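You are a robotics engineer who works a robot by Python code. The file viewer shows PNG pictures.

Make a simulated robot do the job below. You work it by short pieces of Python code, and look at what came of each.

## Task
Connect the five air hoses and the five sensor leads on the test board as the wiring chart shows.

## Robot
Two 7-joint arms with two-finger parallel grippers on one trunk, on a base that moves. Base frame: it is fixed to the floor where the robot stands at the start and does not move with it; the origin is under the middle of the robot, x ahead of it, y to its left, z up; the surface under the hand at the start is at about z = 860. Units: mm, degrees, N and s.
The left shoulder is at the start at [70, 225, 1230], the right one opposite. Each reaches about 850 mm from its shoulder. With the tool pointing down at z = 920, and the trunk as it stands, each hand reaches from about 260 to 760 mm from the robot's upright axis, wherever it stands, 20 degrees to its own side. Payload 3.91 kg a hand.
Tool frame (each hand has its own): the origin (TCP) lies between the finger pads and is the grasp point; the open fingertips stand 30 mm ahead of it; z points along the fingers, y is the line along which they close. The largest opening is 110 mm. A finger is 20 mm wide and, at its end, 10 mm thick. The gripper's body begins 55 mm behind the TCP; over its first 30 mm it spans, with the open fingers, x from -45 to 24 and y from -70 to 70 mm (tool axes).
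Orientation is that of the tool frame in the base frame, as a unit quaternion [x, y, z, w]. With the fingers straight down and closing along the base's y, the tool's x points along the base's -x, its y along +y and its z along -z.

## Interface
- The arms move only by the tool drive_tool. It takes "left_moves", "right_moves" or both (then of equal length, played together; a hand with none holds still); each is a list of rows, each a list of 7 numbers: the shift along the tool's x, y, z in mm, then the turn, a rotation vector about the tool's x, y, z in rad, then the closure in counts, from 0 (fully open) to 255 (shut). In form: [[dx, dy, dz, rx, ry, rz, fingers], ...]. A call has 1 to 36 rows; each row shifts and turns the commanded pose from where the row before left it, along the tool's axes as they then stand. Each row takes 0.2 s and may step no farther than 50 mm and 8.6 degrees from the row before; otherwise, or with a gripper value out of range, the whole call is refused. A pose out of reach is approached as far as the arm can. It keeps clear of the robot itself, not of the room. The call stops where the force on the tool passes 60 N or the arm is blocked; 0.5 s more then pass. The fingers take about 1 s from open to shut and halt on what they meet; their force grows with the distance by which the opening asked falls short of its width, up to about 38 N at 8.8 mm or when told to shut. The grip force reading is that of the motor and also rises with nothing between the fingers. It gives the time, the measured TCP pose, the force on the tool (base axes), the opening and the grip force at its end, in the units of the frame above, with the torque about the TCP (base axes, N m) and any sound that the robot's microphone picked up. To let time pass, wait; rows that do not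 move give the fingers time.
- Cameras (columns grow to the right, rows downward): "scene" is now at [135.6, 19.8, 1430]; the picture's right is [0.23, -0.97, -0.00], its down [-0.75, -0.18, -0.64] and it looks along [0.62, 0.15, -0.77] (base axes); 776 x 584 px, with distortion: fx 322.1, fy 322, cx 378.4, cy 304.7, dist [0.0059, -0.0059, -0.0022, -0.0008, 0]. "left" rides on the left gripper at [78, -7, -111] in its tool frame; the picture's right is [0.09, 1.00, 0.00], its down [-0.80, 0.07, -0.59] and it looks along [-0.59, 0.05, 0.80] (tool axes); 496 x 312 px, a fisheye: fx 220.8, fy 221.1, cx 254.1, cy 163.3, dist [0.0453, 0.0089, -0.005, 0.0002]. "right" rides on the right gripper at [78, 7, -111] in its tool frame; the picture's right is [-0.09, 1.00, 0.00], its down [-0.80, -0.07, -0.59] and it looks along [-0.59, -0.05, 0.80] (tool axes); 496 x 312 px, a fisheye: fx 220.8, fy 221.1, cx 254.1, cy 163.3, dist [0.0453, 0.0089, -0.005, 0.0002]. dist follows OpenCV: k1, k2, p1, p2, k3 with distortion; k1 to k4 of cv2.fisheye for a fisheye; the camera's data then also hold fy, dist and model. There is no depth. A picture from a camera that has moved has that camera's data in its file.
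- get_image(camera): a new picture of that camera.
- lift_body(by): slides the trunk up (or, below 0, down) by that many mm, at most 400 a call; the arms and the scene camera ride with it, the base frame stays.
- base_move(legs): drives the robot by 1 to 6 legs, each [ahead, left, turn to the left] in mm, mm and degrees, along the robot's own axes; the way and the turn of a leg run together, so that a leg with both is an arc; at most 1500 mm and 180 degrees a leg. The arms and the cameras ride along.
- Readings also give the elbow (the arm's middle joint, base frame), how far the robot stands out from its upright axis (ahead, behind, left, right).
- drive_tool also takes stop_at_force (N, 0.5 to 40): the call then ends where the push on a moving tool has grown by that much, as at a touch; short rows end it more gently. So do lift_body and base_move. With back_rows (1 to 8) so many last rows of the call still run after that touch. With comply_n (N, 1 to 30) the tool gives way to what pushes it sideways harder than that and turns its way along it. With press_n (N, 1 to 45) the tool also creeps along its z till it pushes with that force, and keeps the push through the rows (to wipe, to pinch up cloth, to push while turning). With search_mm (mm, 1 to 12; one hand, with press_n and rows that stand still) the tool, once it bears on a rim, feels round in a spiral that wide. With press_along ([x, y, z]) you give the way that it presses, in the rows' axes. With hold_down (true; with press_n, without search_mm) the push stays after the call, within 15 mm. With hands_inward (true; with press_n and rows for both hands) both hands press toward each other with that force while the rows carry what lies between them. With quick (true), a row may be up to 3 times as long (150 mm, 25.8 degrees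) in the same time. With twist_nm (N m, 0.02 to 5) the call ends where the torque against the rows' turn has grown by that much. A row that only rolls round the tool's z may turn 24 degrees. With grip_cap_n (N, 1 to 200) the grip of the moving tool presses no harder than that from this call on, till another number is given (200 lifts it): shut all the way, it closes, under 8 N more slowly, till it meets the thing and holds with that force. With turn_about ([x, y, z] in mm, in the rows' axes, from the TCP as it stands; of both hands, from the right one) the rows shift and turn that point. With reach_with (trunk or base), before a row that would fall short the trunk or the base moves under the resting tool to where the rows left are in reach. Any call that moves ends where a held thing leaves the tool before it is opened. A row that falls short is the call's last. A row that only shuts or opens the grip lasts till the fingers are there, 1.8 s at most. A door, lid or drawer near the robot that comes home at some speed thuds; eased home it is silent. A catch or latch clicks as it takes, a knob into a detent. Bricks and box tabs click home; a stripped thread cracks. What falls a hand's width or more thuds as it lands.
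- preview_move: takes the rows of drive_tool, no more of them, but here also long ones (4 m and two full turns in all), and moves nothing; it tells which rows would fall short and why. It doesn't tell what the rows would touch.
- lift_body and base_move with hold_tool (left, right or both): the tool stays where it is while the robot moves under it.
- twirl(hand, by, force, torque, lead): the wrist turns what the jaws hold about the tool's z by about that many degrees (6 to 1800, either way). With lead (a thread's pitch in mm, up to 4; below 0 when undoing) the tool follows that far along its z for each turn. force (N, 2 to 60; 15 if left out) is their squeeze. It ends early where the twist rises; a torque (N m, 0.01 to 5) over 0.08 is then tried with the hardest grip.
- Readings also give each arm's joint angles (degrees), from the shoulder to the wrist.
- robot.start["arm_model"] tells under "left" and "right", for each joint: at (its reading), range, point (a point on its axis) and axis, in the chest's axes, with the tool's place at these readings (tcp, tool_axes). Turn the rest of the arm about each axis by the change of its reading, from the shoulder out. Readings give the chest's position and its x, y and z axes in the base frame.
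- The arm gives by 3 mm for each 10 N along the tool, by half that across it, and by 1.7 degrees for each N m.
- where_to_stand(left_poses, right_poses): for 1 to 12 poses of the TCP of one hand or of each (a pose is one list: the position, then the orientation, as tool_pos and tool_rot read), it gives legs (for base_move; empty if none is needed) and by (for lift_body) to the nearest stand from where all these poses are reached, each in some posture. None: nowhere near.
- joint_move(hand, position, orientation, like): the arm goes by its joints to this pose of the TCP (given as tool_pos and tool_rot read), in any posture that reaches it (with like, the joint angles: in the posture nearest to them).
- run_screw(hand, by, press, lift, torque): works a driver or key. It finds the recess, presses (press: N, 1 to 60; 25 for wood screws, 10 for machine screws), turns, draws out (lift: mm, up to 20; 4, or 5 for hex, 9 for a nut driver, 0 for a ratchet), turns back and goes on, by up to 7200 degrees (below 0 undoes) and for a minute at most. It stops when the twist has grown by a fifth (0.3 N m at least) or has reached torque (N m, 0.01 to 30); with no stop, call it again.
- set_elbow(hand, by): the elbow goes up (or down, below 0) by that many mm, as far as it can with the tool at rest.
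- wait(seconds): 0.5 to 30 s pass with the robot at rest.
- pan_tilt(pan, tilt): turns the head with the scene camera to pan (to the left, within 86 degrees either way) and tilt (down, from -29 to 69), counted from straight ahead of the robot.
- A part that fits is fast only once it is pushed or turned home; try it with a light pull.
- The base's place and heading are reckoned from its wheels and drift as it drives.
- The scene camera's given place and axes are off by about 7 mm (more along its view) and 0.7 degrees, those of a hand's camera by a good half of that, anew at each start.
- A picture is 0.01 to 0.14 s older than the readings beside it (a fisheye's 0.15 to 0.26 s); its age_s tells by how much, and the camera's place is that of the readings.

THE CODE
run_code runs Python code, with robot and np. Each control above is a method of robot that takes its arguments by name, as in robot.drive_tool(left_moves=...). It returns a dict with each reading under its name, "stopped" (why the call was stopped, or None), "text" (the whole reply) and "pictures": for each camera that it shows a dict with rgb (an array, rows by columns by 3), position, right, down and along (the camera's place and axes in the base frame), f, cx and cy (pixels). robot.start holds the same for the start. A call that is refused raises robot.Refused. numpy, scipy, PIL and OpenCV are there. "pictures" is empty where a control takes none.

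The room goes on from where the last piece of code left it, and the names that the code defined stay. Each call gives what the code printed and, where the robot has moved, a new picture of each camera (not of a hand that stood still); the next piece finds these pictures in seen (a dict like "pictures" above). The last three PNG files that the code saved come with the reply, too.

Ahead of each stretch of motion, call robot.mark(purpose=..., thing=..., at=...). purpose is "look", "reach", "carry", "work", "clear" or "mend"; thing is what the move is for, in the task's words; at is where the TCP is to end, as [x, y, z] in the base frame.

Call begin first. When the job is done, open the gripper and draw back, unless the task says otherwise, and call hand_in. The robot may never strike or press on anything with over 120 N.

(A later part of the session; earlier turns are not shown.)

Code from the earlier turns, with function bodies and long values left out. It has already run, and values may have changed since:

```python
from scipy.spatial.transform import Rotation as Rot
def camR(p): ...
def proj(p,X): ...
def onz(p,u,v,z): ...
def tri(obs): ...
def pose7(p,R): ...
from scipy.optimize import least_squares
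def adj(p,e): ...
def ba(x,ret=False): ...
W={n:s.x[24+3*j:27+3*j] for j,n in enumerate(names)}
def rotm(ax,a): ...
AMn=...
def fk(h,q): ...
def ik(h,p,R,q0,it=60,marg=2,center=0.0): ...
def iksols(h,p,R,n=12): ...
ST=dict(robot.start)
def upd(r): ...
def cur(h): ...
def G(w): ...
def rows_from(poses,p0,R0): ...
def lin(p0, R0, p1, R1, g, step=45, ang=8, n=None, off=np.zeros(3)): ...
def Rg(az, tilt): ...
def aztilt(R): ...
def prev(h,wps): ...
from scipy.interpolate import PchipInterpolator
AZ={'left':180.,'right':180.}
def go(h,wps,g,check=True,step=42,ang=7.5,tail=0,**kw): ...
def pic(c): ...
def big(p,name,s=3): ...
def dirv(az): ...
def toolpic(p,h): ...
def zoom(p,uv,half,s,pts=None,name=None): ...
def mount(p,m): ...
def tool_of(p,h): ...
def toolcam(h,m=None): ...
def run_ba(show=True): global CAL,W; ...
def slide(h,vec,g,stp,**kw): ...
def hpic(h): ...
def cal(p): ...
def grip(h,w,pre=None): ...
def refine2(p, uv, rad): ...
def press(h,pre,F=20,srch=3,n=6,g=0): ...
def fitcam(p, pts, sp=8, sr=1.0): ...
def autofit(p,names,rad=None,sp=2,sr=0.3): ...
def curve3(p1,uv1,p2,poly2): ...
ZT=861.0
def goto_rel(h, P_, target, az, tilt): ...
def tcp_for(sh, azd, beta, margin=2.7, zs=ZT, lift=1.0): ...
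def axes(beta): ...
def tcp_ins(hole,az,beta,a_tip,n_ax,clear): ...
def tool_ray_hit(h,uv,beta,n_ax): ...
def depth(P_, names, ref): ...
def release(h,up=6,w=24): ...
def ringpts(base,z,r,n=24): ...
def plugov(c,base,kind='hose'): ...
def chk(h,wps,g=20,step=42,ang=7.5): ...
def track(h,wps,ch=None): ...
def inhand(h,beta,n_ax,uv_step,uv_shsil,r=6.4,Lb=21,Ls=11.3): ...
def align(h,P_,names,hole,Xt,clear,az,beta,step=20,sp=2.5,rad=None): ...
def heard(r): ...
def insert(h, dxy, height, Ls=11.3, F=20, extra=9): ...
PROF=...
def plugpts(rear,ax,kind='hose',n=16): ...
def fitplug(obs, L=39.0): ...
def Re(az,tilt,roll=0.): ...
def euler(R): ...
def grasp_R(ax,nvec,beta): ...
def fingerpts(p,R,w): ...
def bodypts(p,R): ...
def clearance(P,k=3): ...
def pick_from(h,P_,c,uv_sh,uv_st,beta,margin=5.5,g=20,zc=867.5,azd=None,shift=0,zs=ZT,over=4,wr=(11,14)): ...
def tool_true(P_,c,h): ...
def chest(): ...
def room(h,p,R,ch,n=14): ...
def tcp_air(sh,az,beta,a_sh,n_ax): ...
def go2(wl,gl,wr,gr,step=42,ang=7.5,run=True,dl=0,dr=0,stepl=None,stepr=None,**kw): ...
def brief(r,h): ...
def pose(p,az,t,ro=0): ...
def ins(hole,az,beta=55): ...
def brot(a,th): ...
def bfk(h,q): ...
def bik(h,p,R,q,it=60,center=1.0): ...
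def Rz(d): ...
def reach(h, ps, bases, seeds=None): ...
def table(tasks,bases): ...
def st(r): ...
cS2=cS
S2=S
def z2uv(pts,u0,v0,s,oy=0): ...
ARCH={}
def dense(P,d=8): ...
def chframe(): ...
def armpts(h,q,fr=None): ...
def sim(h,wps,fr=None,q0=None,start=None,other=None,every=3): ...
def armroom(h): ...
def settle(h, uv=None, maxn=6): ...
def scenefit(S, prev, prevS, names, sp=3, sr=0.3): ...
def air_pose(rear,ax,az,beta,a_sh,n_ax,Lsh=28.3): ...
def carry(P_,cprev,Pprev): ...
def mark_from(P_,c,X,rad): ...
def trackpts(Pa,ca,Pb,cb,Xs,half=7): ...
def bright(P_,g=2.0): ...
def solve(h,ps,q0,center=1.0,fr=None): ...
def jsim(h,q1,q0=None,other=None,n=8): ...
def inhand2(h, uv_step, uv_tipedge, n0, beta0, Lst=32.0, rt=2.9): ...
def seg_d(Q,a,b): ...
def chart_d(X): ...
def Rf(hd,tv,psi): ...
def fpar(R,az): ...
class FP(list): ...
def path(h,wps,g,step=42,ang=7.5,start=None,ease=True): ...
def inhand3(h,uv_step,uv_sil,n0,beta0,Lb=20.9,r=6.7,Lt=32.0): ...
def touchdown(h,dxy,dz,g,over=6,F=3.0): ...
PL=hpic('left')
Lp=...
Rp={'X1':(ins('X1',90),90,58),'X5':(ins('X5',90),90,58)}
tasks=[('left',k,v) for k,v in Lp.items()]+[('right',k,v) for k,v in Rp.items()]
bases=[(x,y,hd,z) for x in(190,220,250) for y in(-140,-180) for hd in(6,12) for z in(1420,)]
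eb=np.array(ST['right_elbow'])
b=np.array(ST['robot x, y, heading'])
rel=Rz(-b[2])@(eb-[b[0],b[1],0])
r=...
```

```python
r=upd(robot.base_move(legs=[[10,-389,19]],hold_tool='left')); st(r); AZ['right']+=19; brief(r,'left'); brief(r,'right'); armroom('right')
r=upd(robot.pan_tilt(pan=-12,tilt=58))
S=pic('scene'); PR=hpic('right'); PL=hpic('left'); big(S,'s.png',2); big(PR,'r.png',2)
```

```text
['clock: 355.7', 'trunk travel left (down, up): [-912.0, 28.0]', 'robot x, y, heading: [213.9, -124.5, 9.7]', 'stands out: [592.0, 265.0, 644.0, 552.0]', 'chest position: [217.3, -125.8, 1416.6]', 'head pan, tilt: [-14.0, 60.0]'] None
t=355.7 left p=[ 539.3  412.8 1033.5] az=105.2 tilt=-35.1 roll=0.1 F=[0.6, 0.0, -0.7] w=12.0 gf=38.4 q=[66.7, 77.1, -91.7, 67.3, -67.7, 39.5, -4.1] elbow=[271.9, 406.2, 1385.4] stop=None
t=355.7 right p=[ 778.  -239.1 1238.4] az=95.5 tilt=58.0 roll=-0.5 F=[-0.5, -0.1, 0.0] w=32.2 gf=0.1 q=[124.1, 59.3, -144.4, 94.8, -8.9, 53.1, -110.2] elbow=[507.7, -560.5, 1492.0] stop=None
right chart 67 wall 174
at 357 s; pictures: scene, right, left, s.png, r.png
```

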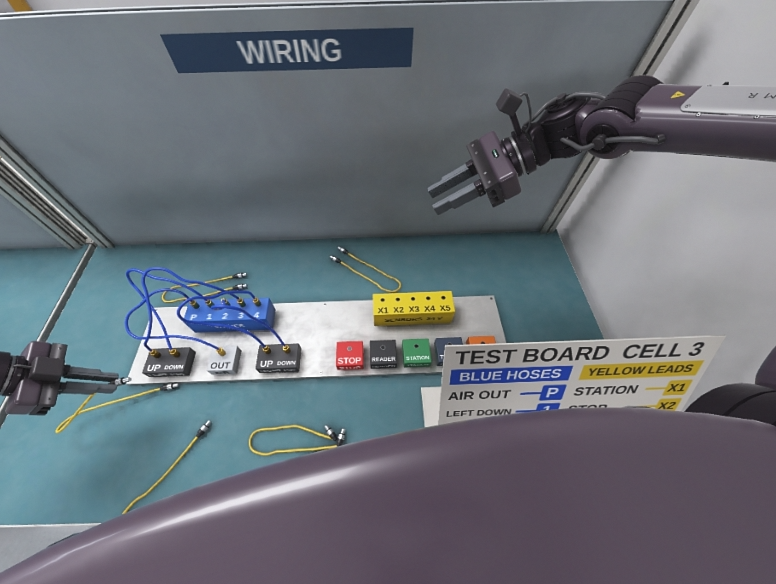

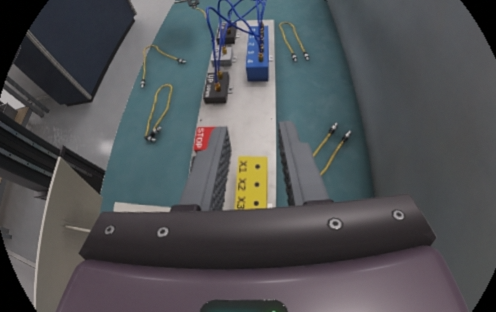

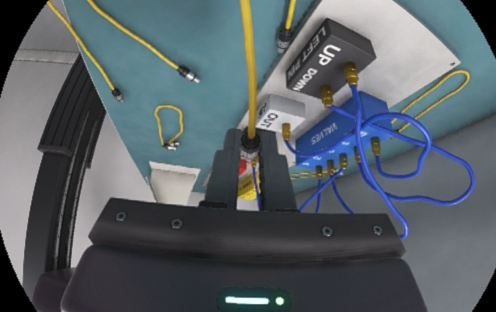

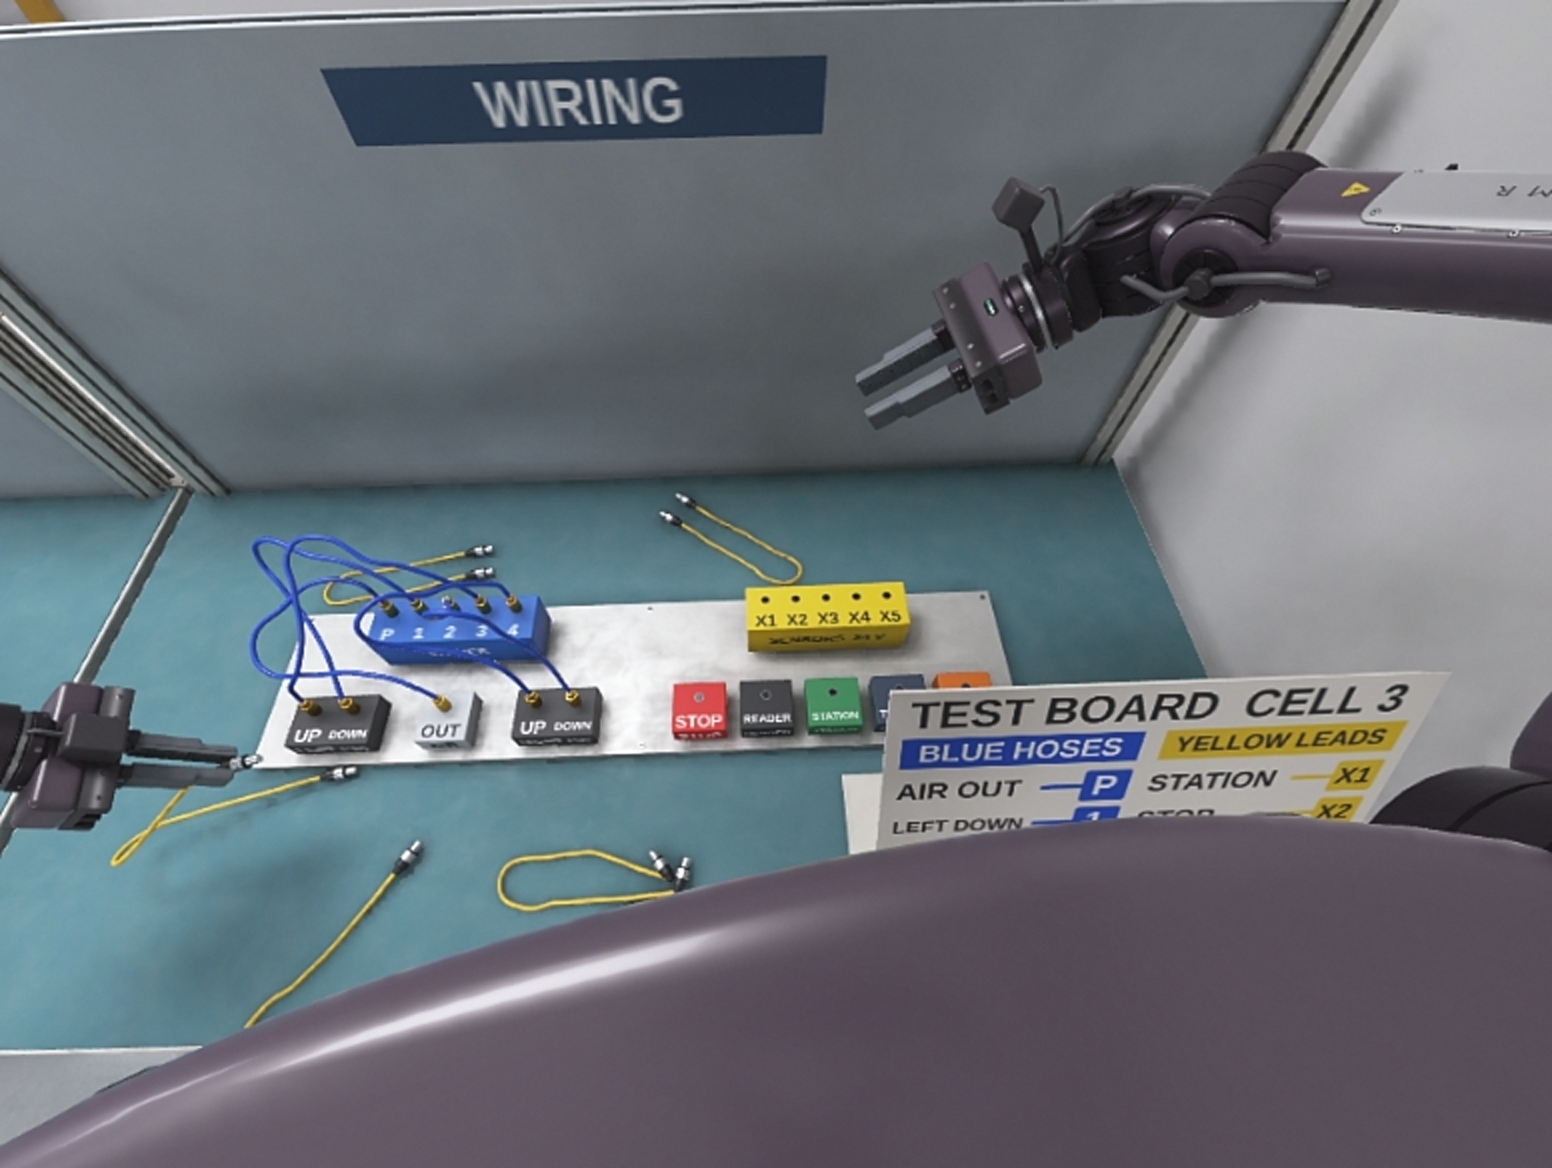

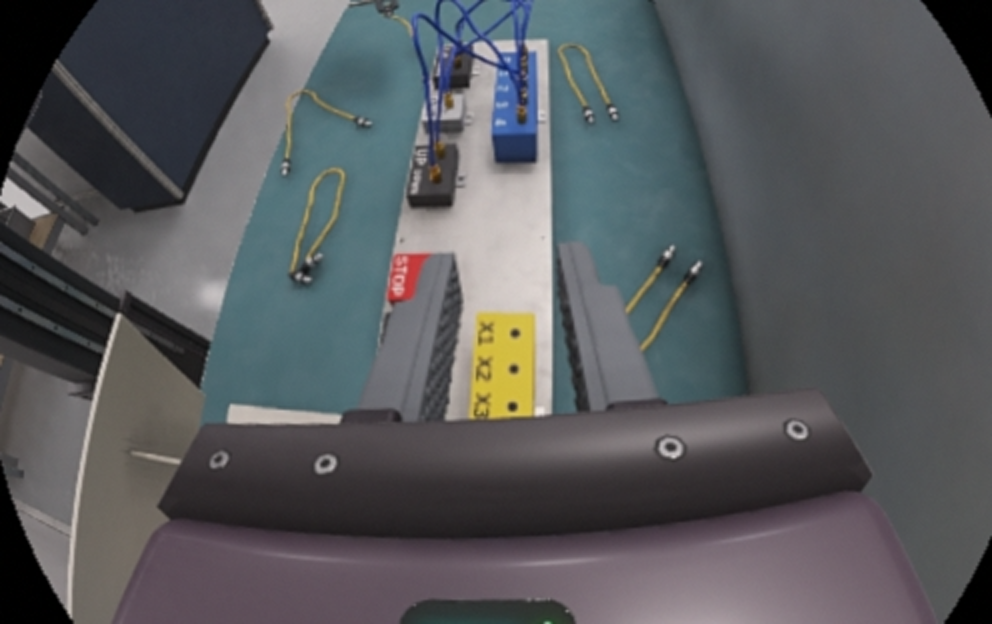

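```python
man={'X1':(765,599),'X3':(825,597),'X5':(887,595),'STOP':(698,696),'READER':(766,694),'STATION':(832,691),'sBM':(650,608),'sFM':(642,744)}
e0=np.r_[cS2['position']-S2['position'],np.degrees(Rot.from_matrix(camR(cS2).T@camR(S2)).as_rotvec())]
c1=fitcam(adj(S,e0),[(W[k],(u+.5)/2-.5,(v+.5)/2-.5) for k,(u,v) in man.items()]+[(W['LU']+[0,0,26.5],152.2,352.2),(W['P']+[0,0,26.5],193.3,302.8)],sp=10,sr=1)
NS=['X1','X2','X3','X4','X5','STOP','READER','STATION','sBM','sFM']
pts=[(W[k],*refine2(S,proj(c1,W[k]),3)) for k in NS]+[(W['LU']+[0,0,26.5],152.2,352.2),(W['P']+[0,0,26.5],193.3,302.8),(W['AIR']+[0,0,26.5],219.2,350.2)]
cS=fitcam(c1,pts,sp=4,sr=0.4); cS3,S3=cS,S
W['sBR']=onz(cS,*refine2(S,(491.3,298.3),3),874); print(W['sBR'])
c_=cal(PR); print({k:np.round(proj(c_,W[k])*2).tolist() for k in('X1','X2','X3','sFM','sBM','sBL')})
cR=fitcam(c_,[(W[k],*refine2(PR,(u/2,v/2),rr)) for k,u,v,rr in(('X1',514,332,4),('X2',513,369,4),('X3',512,406,4),('sFM',401,240,2),('sBM',543,237,2))]+[(W['RD']+[0,0,26.5],217,84),(W['4']+[0,0,26.5],260.5,55)],sp=10,sr=0.6)
print(tool_true(PR,cR,'right')[0]-cur('right')[0])
```

```text
cam fix [ -3.05 -11.9    2.32   0.48   0.29   0.04] res [0.3, 0.2, 0.6, 0.5, 0.1, 0.1, 0.7, 0.4, 0.3, 1.3]
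  cam fix [ 0.91 -1.52  0.42  0.11  0.02  0.05] res [0.3, 0.2, 0.1, 0.2, 0.1, 0.4, 0.7, 0.1, 3.0, 0.3, 0.6, 1.0, 0.7]
[ 793.00987668 -419.52760022  874.        ]
{'X1': [518.0, 333.0], 'X2': [517.0, 369.0], 'X3': [516.0, 407.0], 'sFM': [403.0, 239.0], 'sBM': [546.0, 237.0], 'sBL': [543.0, 40.0]}
  cam fix [ 0.28 -4.36  7.17  0.2  -0.61  0.22] res [0.3, 0.1, 0.3, 0.3, 1.0, 0.5, 0.5]
[ 3.24723496 -2.40483476  8.38091753]
at 357 s; pictures: none, as the robot has not moved
```

```python
ARCH['RU']=np.array([[647,150,930],[640,180,1030],[625,225,1080],[680,240,1080],[740,205,1020],[762,181,960]],float)
wl=[((545,420,1200),105,-35),((552,400,1350),102,-33),((562,220,1395),92,-25),((620,50,1390),45,5),((715,-55,1360),-40,48)]
wr=[((765,-255,1030),90,58)]
Qr=sim('right',wr); Ql=sim('left',wl,other=armpts('right',Qr[-1]),every=2); go2(wl,0,wr,32,run=False)
```

```text
2 [ 771. -247. 1132.] [  94.   64. -120.   90.  -21.   46. -127.] err 0.0 elb [ 515. -568. 1414.] chart 59 wall 187 hoses 375 other nan
5 [ 765. -255. 1030.] [  74.   59. -112.   80.  -14.   44. -132.] err 0.0 elb [ 525. -552. 1360.] chart 75 wall 198 hoses 355 other nan
1 [ 541.  418. 1097.] [ 79.  81. -94.  71. -78.  38.  -5.] err 0.0 elb [ 265.  408. 1399.] chart 428 wall 423 hoses 86 other 334.0
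3 [ 544.  420. 1179.] [ 133.   79. -144.   75.  -82.   45.   -2.] err 0.0 elb [ 259.  406. 1449.] chart 428 wall 420 hoses 127 other 334.0
4 [ 546.  420. 1220.] [ 138.   78. -145.   75.  -82.   46.    1.] err 22.6 elb [ 262.  405. 1459.] chart 428 wall 404 hoses 138 other 334.0
5 [ 547.  417. 1261.] [ 149.   83. -145.   84.  -82.   40.    9.] err 50.0 elb [ 237.  406. 1448.] chart 428 wall 395 hoses 161 other 334.0
6 [ 549.  412. 1302.] [ 158.   84. -145.   91.  -82.   37.   16.] err 81.1 elb [ 228.  406. 1445.] chart 428 wall 387 hoses 196 other 334.0
7 [ 551.  403. 1342.] [ 161.   81. -145.   92.  -82.   40.   19.] err 92.6 elb [ 232.  404. 1464.] chart 428 wall 380 hoses 229 other 334.0
8 [ 554.  373. 1367.] [ 165.   79. -145.   96.  -82.   42.   24.] err 89.9 elb [ 233.  401. 1478.] chart 428 wall 381 hoses 253 other 334.0
9 [ 556.  334. 1379.] [ 167.   76. -145.  101.  -82.   44.   29.] err 73.9 elb [ 234.  398. 1490.] chart 428 wall 386 hoses 253 other 334.0
10 [ 557.  294. 1387.] [ 163.   66. -145.  100.  -82.   52.   29.] err 46.1 elb [ 256.  382. 1537.] chart 428 wall 379 hoses 259 other 334.0
11 [ 559.  253. 1393.] [ 166.   62. -145.  104.  -82.   55.   32.] err 24.0 elb [ 256.  372. 1557.] chart 428 wall 391 hoses 266 other 334.0
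13 [ 570.  175. 1395.] [ 159.   52. -134.  109.  -82.   57.   34.] err 0.0 elb [ 290.  347. 1591.] chart 416 wall 388 hoses 272 other 334.0
15 [ 585.  124. 1394.] [ 155.   41. -128.  108.  -79.   56.   33.] err 0.0 elb [ 328.  308. 1623.] chart 375 wall 367 hoses 271 other 334.0
17 [ 601.   86. 1392.] [ 154.   30. -125.  107.  -76.   54.   28.] err 0.0 elb [ 352.  265. 1648.] chart 348 wall 354 hoses 276 other 334.0
19 [ 616.   56. 1390.] [ 153.   23. -123.  106.  -74.   50.   21.] err 0.0 elb [ 367.  231. 1661.] chart 328 wall 343 hoses 280 other 334.0
21 [ 631.   31. 1388.] [ 152.   19. -120.  107.  -72.   44.   15.] err 0.0 elb [ 376.  211. 1666.] chart 314 wall 328 hoses 287 other 334.0
23 [ 646.    8. 1385.] [ 151.   17. -116.  108.  -71.   35.    8.] err 0.0 elb [ 384.  205. 1664.] chart 300 wall 321 hoses 295 other 322.0
25 [ 661.  -14. 1381.] [ 148.   19. -112.  111.  -68.   26.    1.] err 0.0 elb [ 394.  212. 1655.] chart 283 wall 320 hoses 303 other 303.0
27 [ 676.  -32. 1376.] [ 143.   22. -109.  114.  -65.   15.   -9.] err 0.0 elb [ 406.  231. 1638.] chart 270 wall 321 hoses 312 other 296.0
29 [ 690.  -45. 1371.] [ 137.   28. -106.  116.  -60.    6.  -22.] err 0.0 elb [ 417.  261. 1610.] chart 261 wall 307 hoses 316 other 293.0
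31 [ 705.  -53. 1365.] [ 129.   35. -103.  118.  -52.    0.  -40.] err 0.0 elb [ 423.  296. 1570.] chart 259 wall 292 hoses 305 other 280.0
33 [ 715.  -55. 1360.] [ 121.   40. -100.  117.  -46.    0.  -55.] err 0.0 elb [ 423.  320. 1535.] chart 262 wall 282 hoses 298 other 274.0
34 left hand would fall short: row 5, 6, 7, 8, 9 (row 5: joint 3, 5 at its end (1 is at the shoulder); short by 21.0 mm and 0.0 degrees; another posture of the arm reaches the last pose; with reach_with the robot looks for a place from which the rows are in reach)
at 357 s; pictures: scene
```

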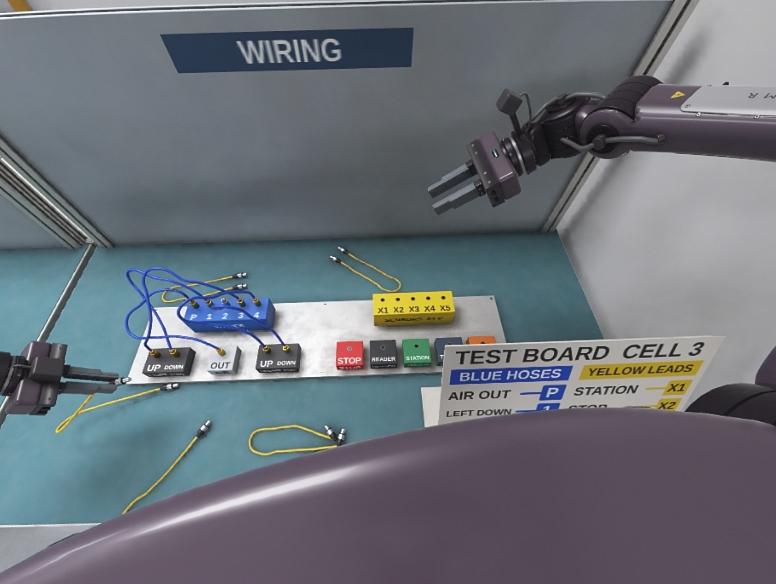

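```python
wl=[((545,415,1150),100,-8),((550,385,1320),88,30),((558,200,1390),84,40),((572,0,1390),72,40),((640,-60,1380),20,42),((715,-62,1360),-40,48)]
Ql=sim('left',wl,other=armpts('right',Qr[-1]),every=3); go2(wl,0,wr,32,run=False)
```

```text
2 [ 543.  415. 1113.] [ 84.  83. -91.  85. -81.  16.   4.] err 0.0 elb [ 254.  408. 1407.] chart 428 wall 415 hoses 89 other 334.0
4 [ 546.  414. 1175.] [ 139.   76. -145.   95.  -82.   12.   13.] err 8.4 elb [ 264.  404. 1466.] chart 428 wall 405 hoses 114 other 334.0
5 [ 547.  412. 1206.] [ 141.   72. -145.   97.  -82.    8.   16.] err 28.2 elb [ 277.  399. 1483.] chart 428 wall 391 hoses 119 other 334.0
6 [ 547.  408. 1236.] [ 142.   69. -145.  100.  -82.    5.   18.] err 47.3 elb [ 287.  394. 1499.] chart 428 wall 379 hoses 129 other 334.0
7 [ 548.  402. 1267.] [ 145.   65. -145.  103.  -82.    2.   20.] err 65.6 elb [ 294.  387. 1516.] chart 428 wall 369 hoses 143 other 334.0
8 [ 549.  393. 1299.] [ 148.   61. -145.  106.  -82.   -0.   21.] err 82.8 elb [ 299.  378. 1535.] chart 428 wall 359 hoses 164 other 334.0
9 [ 551.  373. 1334.] [ 152.   55. -145.  111.  -82.    2.   26.] err 95.2 elb [ 305.  360. 1568.] chart 428 wall 352 hoses 197 other 334.0
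10 [ 552.  338. 1355.] [ 162.   39. -145.  125.  -82.   13.   44.] err 86.1 elb [ 308.  301. 1637.] chart 428 wall 386 hoses 228 other 334.0
11 [ 554.  300. 1371.] [ 168.   28. -145.  129.  -82.   22.   50.] err 55.2 elb [ 299.  249. 1675.] chart 428 wall 411 hoses 251 other 334.0
12 [ 555.  260. 1382.] [ 168.   22. -145.  127.  -82.   27.   49.] err 23.5 elb [ 305.  219. 1688.] chart 428 wall 408 hoses 261 other 334.0
13 [ 557.  219. 1389.] [ 168.   15. -143.  124.  -82.   34.   49.] err 6.9 elb [ 313.  185. 1697.] chart 419 wall 403 hoses 268 other 334.0
14 [ 559.  177. 1390.] [ 168.   11. -137.  123.  -82.   39.   52.] err 2.6 elb [ 316.  163. 1701.] chart 390 wall 405 hoses 269 other 334.0
17 [ 566.   53. 1390.] [ 167.   -4. -123.  115.  -81.   50.   58.] err 0.0 elb [ 329.   83. 1702.] chart 302 wall 402 hoses 290 other 260.0
20 [ 588.  -29. 1388.] [ 165.  -10. -114.  109.  -79.   44.   52.] err 0.0 elb [ 341.   53. 1695.] chart 257 wall 392 hoses 322 other 202.0
23 [ 618.  -53. 1384.] [ 160.   -4. -110.  112.  -75.   28.   41.] err 0.0 elb [ 362.   88. 1691.] chart 244 wall 380 hoses 328 other 199.0
26 [ 646.  -60. 1379.] [ 152.    7. -108.  118.  -71.   12.   23.] err 0.0 elb [ 388.  148. 1677.] chart 239 wall 350 hoses 329 other 225.0
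29 [ 674.  -61. 1372.] [ 142.   21. -106.  121.  -63.   -2.   -3.] err 0.0 elb [ 413.  226. 1635.] chart 240 wall 322 hoses 324 other 266.0
32 [ 702.  -62. 1364.] [ 128.   35. -103.  120.  -51.   -4.  -38.] err 0.0 elb [ 424.  295. 1570.] chart 250 wall 294 hoses 305 other 273.0
34 [ 715.  -62. 1360.] [ 121.   39. -100.  116.  -46.   -0.  -54.] err 0.0 elb [ 427.  315. 1537.] chart 258 wall 282 hoses 301 other 268.0
35 left hand would fall short: row 6, 7, 8, 9, 10, 11, 12, 13, 14 (row 6: joint 3, 5 at its end (1 is at the shoulder); short by 24.0 mm and 6.0 degrees; another posture of the arm reaches the last pose; with reach_with the robot looks for a place from which the rows are in reach)
at 357 s; pictures: scene
```

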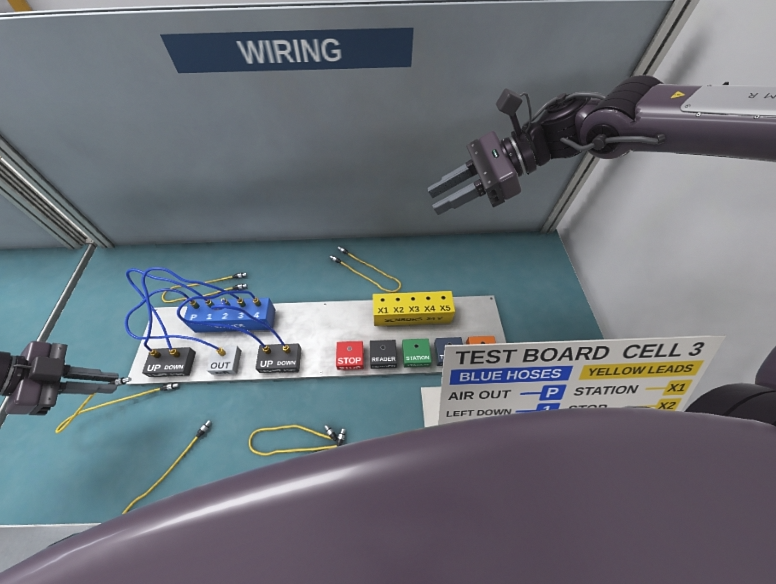

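```python
print([k for k in dir(FP) if not k.startswith('__')], FP.__bases__)
print(AZ, PROF['lead'], PROF['hose'], ZT)
print({k:np.round(v,1).tolist() for k,v in W.items()})
print(AMn['left']['rg'], AMn['right']['rg'])
S=pic('scene'); big(S,'s.png',2); L=hpic('left'); big(L,'l.png',3)
```

```text
['append', 'clear', 'copy', 'count', 'extend', 'index', 'insert', 'pop', 'remove', 'reverse', 'sort'] (<class 'list'>,)
{'left': 105, 'right': 95} [(0, 3.6), (7.3, 5.3), (7.3, 6.7), (27.5, 6.7), (27.5, 4.3), (38, 4.3)] [(0, 4.8), (7.6, 5.2), (7.6, 6.9), (28.5, 6.9), (28.5, 2.9), (39.6, 2.9)] 861.0
{'LU': [645.4, 409.1, 902.7], 'LD': [645.6, 363.3, 902.8], 'RU': [647.2, 149.7, 902.9], 'RD': [647.6, 104.1, 902.8], 'STOP': [648.6, -42.7, 902.7], 'READER': [649.2, -122.8, 902.7], 'STATION': [649.8, -202.4, 902.8], 'TUNNEL': [650.3, -282.2, 902.8], '2': [761.2, 257.2, 932.8], '3': [761.5, 219.4, 932.8], '4': [761.7, 181.5, 932.7], 'X1': [763.9, -125.6, 932.8], 'X2': [764.2, -163.6, 932.8], 'X5': [765.0, -277.4, 932.8], 'sFL': [597.5, 474.4, 875.9], 'sFM': [602.5, 26.6, 873.5], 'sBM': [791.5, 28.0, 873.8], 'AIR': [646.6, 256.6, 902.8], '1': [760.9, 295.1, 932.8], 'X3': [764.5, -201.6, 932.8], 'X4': [764.7, -239.5, 932.8], 'h1a': [490.9, 195.5, 868.6], 'h1b': [451.5, 188.2, 869.5], 'y2a': [408.2, 217.8, 867.8], 'y2b': [365.7, 201.3, 868.3], 'y3a': [493.5, 39.2, 869.2], 'y3b': [445.1, 43.7, 869.9], 'h3a': [522.7, -107.9, 868.2], 'h3b': [484.9, -127.3, 867.4], 'y1b': [515.3, 401.2, 870.2], 'y1a': [551.3, 403.2, 874.0], 'cbBL': [561.4, -209.2, 861.9], 'cbFL': [382.1, -209.9, 861.1], 'h2a': [427.5, 442.3, 870.1], 'h2b': [401.1, 457.4, 869.2], 'DOOR': [650.9, -362.0, 902.8], 'P': [760.7, 332.8, 932.8], 'sBL': [790.1, 475.7, 874.0], 'sBR': [793.0, -419.5, 874.0]}
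[[ -66.  170.]
 [ -23.  147.]
 [-147.  147.]
 [   2.  144.]
 [ -84.   84.]
 [-115.  115.]
 [-172.  172.]] [[ -66.  170.]
 [ -23.  147.]
 [-147.  147.]
 [   2.  144.]
 [ -84.   84.]
 [-115.  115.]
 [-172.  172.]]
at 357 s; pictures: s.png, l.png
```

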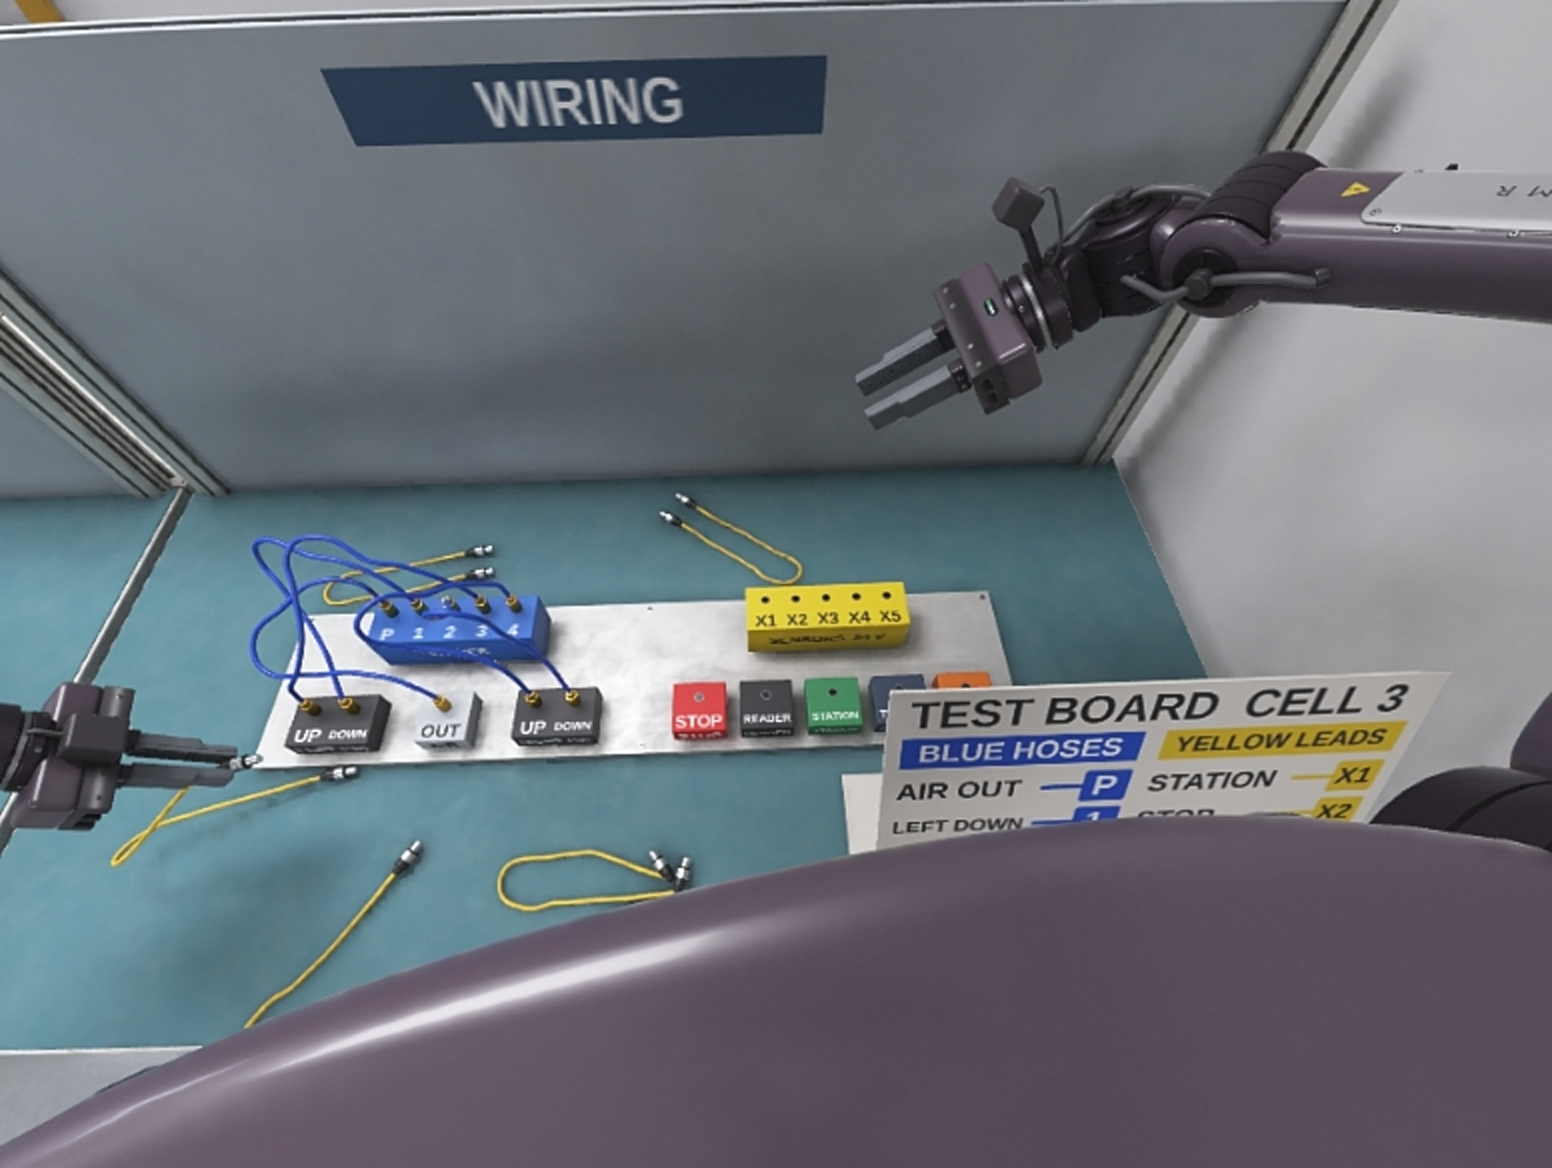

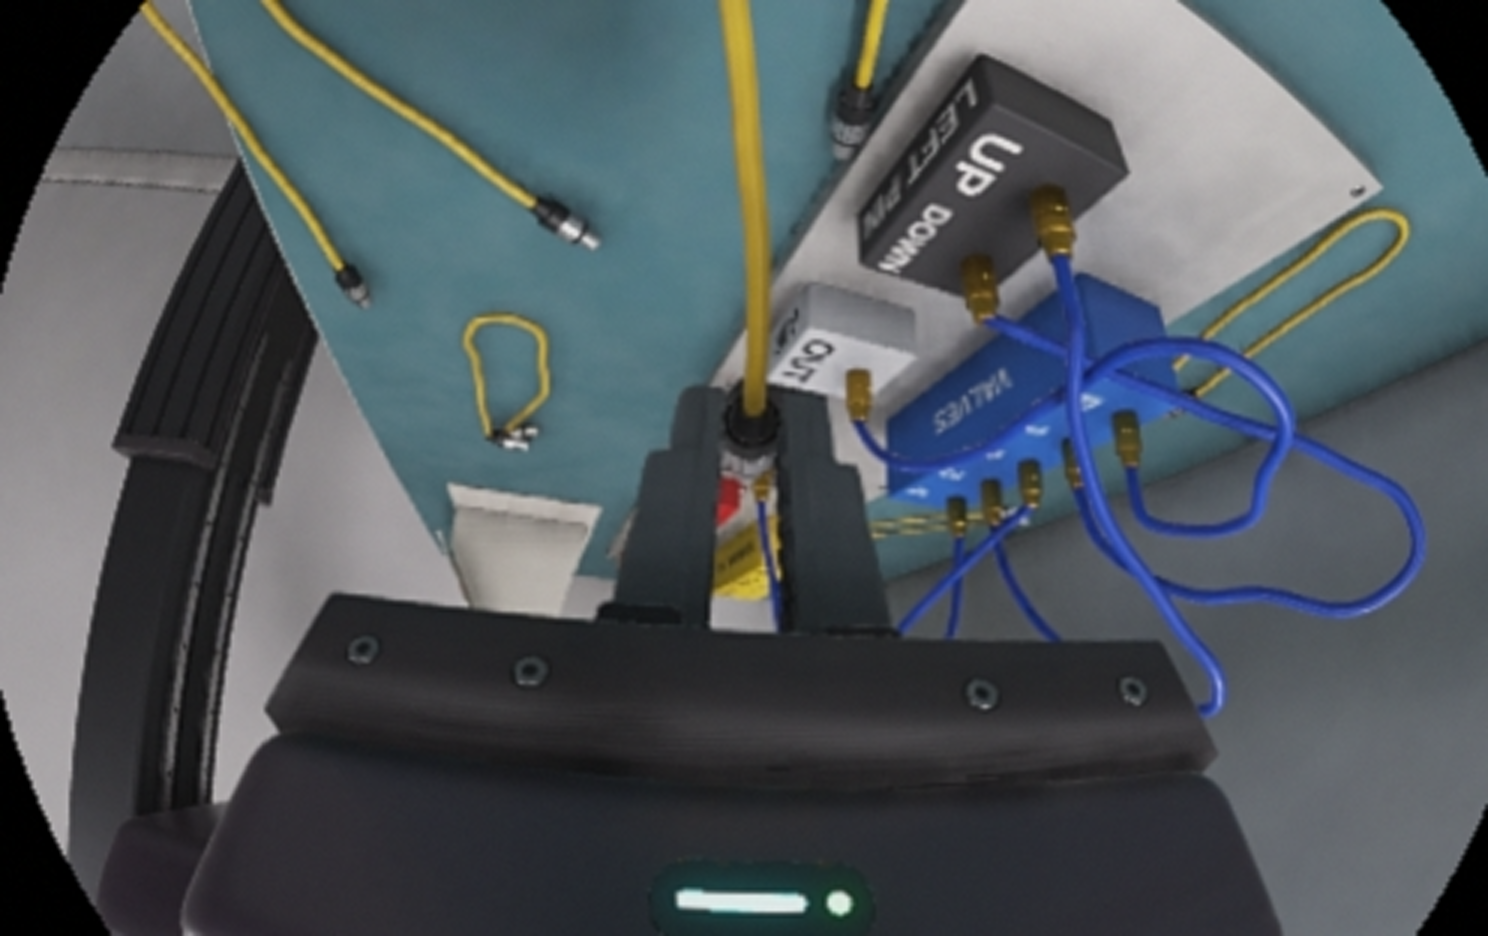

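```python
def planj(h,pts,Rend,qend,q0=None,N=16,wp=0.15,wroll=0.0,mg=14,fr=None,start=None):
    # smooth joint path whose TCP follows the points; ends in the given orientation
    ch,Rc=fr or chframe(); m=AMn[h]; q0=np.array(ST[h+'_joint angles'] if q0 is None else q0,float); p0,R0=start or cur(h)
    K=np.vstack([p0,np.array(pts,float)]); T=np.r_[0,np.cumsum(np.linalg.norm(np.diff(K,axis=0),axis=1))]; X=PchipInterpolator(T,K,axis=0)(np.linspace(0,T[-1],N+1))[1:]
    def f(v):
        Q=v.reshape(N,7); x,R,P,A=bfk(h,Q); xw=x@Rc.T+ch; Rw=Rc@R; QQ=np.vstack([q0,Q])
        lim=np.maximum(0,mg-np.minimum(Q-m['rg'][:,0],m['rg'][:,1]-Q))
        RR=Rot.from_matrix(np.concatenate([R0[None],Rw])); dR=np.degrees((RR[:-1].inv()*RR[1:]).as_rotvec())
        return np.r_[wp*(xw-X).ravel(),2*(xw[-1]-X[-1]),3*np.degrees(Rot.from_matrix(Rend@Rw[-1].T).as_rotvec()),0.15*np.diff(QQ,axis=0).ravel(),0.3*np.diff(QQ,2,axis=0).ravel(),0.6*lim.ravel(),0.3*dR.ravel(),wroll*57*Rw[:,2,1]]
    v0=(q0+(np.array(qend)-q0)*np.linspace(0,1,N+1)[1:,None]).ravel(); s=least_squares(f,v0,max_nfev=60); Q=s.x.reshape(N,7)
    x,R,P,A=bfk(h,Q); return Q,x@Rc.T+ch,Rc@R,P[:,3]@Rc.T+ch
qe,e=solve('left',((715,-62,1360),-40,48),[100,40,-110,80,-20,20,0]); print(np.round(qe),e)
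for j7 in(-120,0,120):
    print(np.round(solve('left',((715,-62,1360),-40,48),[100,40,-110,80,-20,20,j7])[0]))
Q,X,RR,EL=planj('left',[(545,410,1180),(548,350,1330),(560,175,1385),(620,40,1385),(715,-62,1360)],Re(-40,48),qe,wroll=0.03)
for q,x,R,el in zip(Q,X,RR,EL): print(np.round(x),np.round(euler(R)),np.round(q),np.round(el))
```

```text
[114.  40. -92. 116. -52.  -2. -57.] 2.18780994554069e-13
[111.  40. -89. 116. -54.  -3. -58.]
[114.  40. -92. 116. -52.  -2. -57.]
[  35.  -15.  -26.  117.   45. -114.  126.]
[ 542.  413. 1082.] [ 95. -35. -10.] [ 69.  84. -87.  76. -69.  38.  -9.] [ 245.  408. 1396.]
[ 544.  412. 1131.] [ 84. -32. -20.] [ 72.  90. -83.  83. -70.  38. -13.] [ 215.  407. 1410.]
[ 545.  410. 1180.] [ 75. -27. -29.] [ 74.  96. -78.  90. -70.  37. -18.] [ 188.  402. 1421.]
[ 546.  401. 1231.] [ 67. -21. -36.] [ 77. 101. -74.  96. -70.  38. -21.] [ 164.  396. 1427.]
[ 547.  383. 1281.] [ 60. -13. -42.] [ 80. 104. -69. 102. -70.  39. -24.] [ 146.  390. 1430.]
[ 548.  358. 1320.] [ 53.  -6. -46.] [ 84. 106. -66. 108. -70.  40. -27.] [ 135.  386. 1429.]
[ 549.  326. 1345.] [ 46.   1. -47.] [ 87. 106. -64. 114. -70.  40. -30.] [ 133.  385. 1426.]
[ 552.  281. 1365.] [ 38.   8. -47.] [ 91. 104. -62. 119. -70.  40. -31.] [ 142.  389. 1422.]
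[ 556.  229. 1378.] [ 28.  14. -45.] [ 95. 100. -62. 125. -70.  39. -33.] [ 164.  396. 1420.]
[ 562.  179. 1384.] [ 18.  20. -42.] [ 98.  93. -62. 129. -70.  37. -34.] [ 197.  404. 1423.]
[ 575.  133. 1385.] [  8.  25. -38.] [101.  85. -64. 131. -69.  33. -35.] [ 239.  408. 1431.]
[ 594.   88. 1386.] [ -1.  30. -33.] [102.  75. -66. 131. -68.  27. -38.] [ 288.  405. 1442.]
[ 618.   45. 1385.] [-10.  36. -27.] [104.  66. -69. 129. -66.  19. -42.] [ 335.  393. 1454.]
[ 646.    6. 1381.] [-20.  41. -20.] [105.  57. -73. 126. -64.  11. -47.] [ 378.  374. 1465.]
[ 679.  -29. 1372.] [-29.  45. -11.] [105.  48. -77. 121. -62.   3. -53.] [ 417.  350. 1474.]
[ 715.  -62. 1360.] [-40.  48.  -0.] [105.  39. -82. 115. -59.  -5. -60.] [ 451.  320. 1480.]
at 357 s; pictures: none, as the robot has not moved
```

```python
Q,X,RR,EL=planj('left',[(535,420,1180),(515,370,1350),(510,190,1410),(590,20,1400),(715,-62,1360)],Re(-40,48),qe,wroll=0.03)
a_,n_=axes(55)
for q,x,R,el in zip(Q,X,RR,EL): print(np.round(x),np.round(euler(R)),np.round(q),np.round(el),'hang',np.round((x-70*R@a_)[:2]))
wl=[(X[i],*euler(RR[i])) for i in(2,4,6,8,10,12,15)]
go2(wl,0,[((765,-255,1030),90,58)],32,run=False)
```

```text
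[ 539.  419. 1086.] [ 95. -36. -11.] [ 68.  85. -86.  75. -69.  40.  -9.] [ 241.  408. 1398.] hang [525. 487.]
[ 537.  420. 1140.] [ 84. -34. -22.] [ 70.  92. -81.  82. -70.  41. -14.] [ 207.  406. 1413.] hang [529. 490.]
[ 534.  419. 1195.] [ 75. -29. -32.] [ 71.  98. -76.  89. -70.  42. -18.] [ 176.  400. 1426.] hang [530. 489.]
[ 528.  410. 1252.] [ 67. -23. -40.] [ 74. 104. -70.  95. -70.  45. -22.] [ 148.  390. 1436.] hang [530. 480.]
[ 521.  394. 1307.] [ 60. -16. -46.] [ 77. 109. -65. 101. -70.  47. -26.] [ 124.  380. 1441.] hang [528. 463.]
[ 515.  370. 1347.] [ 53.  -9. -50.] [ 80. 112. -62. 106. -70.  50. -29.] [ 109.  373. 1440.] hang [527. 437.]
[ 513.  333. 1374.] [ 45.  -3. -52.] [ 83. 113. -59. 112. -70.  51. -31.] [ 104.  371. 1436.] hang [531. 397.]
[ 512.  281. 1394.] [ 36.   3. -53.] [ 88. 111. -57. 119. -70.  53. -32.] [ 111.  375. 1428.] hang [539. 339.]
[ 512.  223. 1407.] [ 25.   9. -51.] [ 93. 106. -56. 125. -70.  53. -32.] [ 133.  385. 1422.] hang [546. 273.]
[ 517.  170. 1410.] [ 14.  15. -47.] [ 97.  98. -56. 130. -70.  52. -33.] [ 171.  398. 1422.] hang [557. 210.]
[ 533.  119. 1409.] [  3.  20. -43.] [100.  87. -58. 132. -70.  47. -34.] [ 225.  407. 1429.] hang [575. 149.]
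[ 558.   70. 1406.] [ -6.  26. -38.] [103.  76. -62. 131. -68.  38. -36.] [ 284.  405. 1442.] hang [598.  91.]
[ 587.   26. 1401.] [-14.  33. -31.] [104.  66. -66. 130. -66.  28. -39.] [ 336.  392. 1457.] hang [621.  39.]
[ 623.  -10. 1392.] [-22.  39. -23.] [105.  56. -71. 127. -64.  17. -45.] [ 379.  373. 1469.] hang [648.  -3.]
[ 666.  -39. 1378.] [-30.  44. -13.] [106.  48. -76. 121. -62.   6. -52.] [ 417.  349. 1477.] hang [683. -38.]
[ 715.  -62. 1360.] [-40.  48.  -0.] [105.  39. -82. 115. -59.  -5. -60.] [ 450.  320. 1481.] hang [722. -67.]
24 every row is in reach
at 357 s; pictures: scene
```

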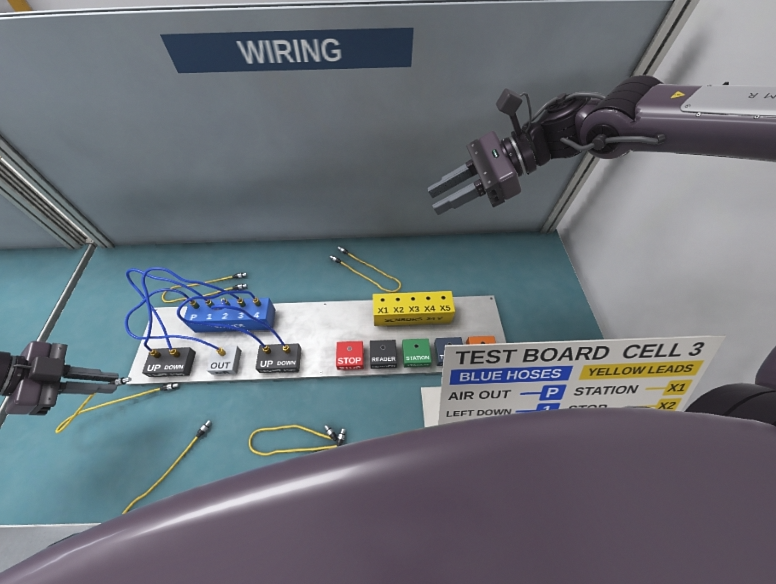

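```python
robot.mark(purpose='carry',thing='sensor lead STATION-X1',at=[715,-62,1360])
r=go2(wl,0,[((765,-255,1030),90,58)],32,stepl=32,stepr=20,ang=6,dr=8)
R_=settle('right'); S=pic('scene'); big(S,'s.png',2); big(R_,'r.png',3); L=hpic('left'); big(L,'l.png',3)
```

```text
30 every row is in reach
t=363.9 left p=[ 712.9  -65.1 1359.1] az=-40.0 tilt=47.9 roll=-0.1 F=[0.0, -0.9, -0.6] w=12.0 gf=38.0 q=[95.9, 37.7, -70.3, 114.6, -66.9, -8.7, -62.5] elbow=[458.8, 315.2, 1447.0] stop=None
t=363.9 right p=[ 765.3 -255.4 1030. ] az=90.1 tilt=58.0 roll=-0.1 F=[0.0, -0.2, 0.1] w=32.2 gf=0.0 q=[81.6, 57.5, -124.3, 81.2, -4.6, 44.6, -125.7] elbow=[529.5, -548.8, 1375.5] stop=None
moving px 36449
moving px 1209
moving px 1061
moving px 1236
moving px 1118
moving px 16493
at 369 s; pictures: scene, right, left, s.png, r.png, l.png
```

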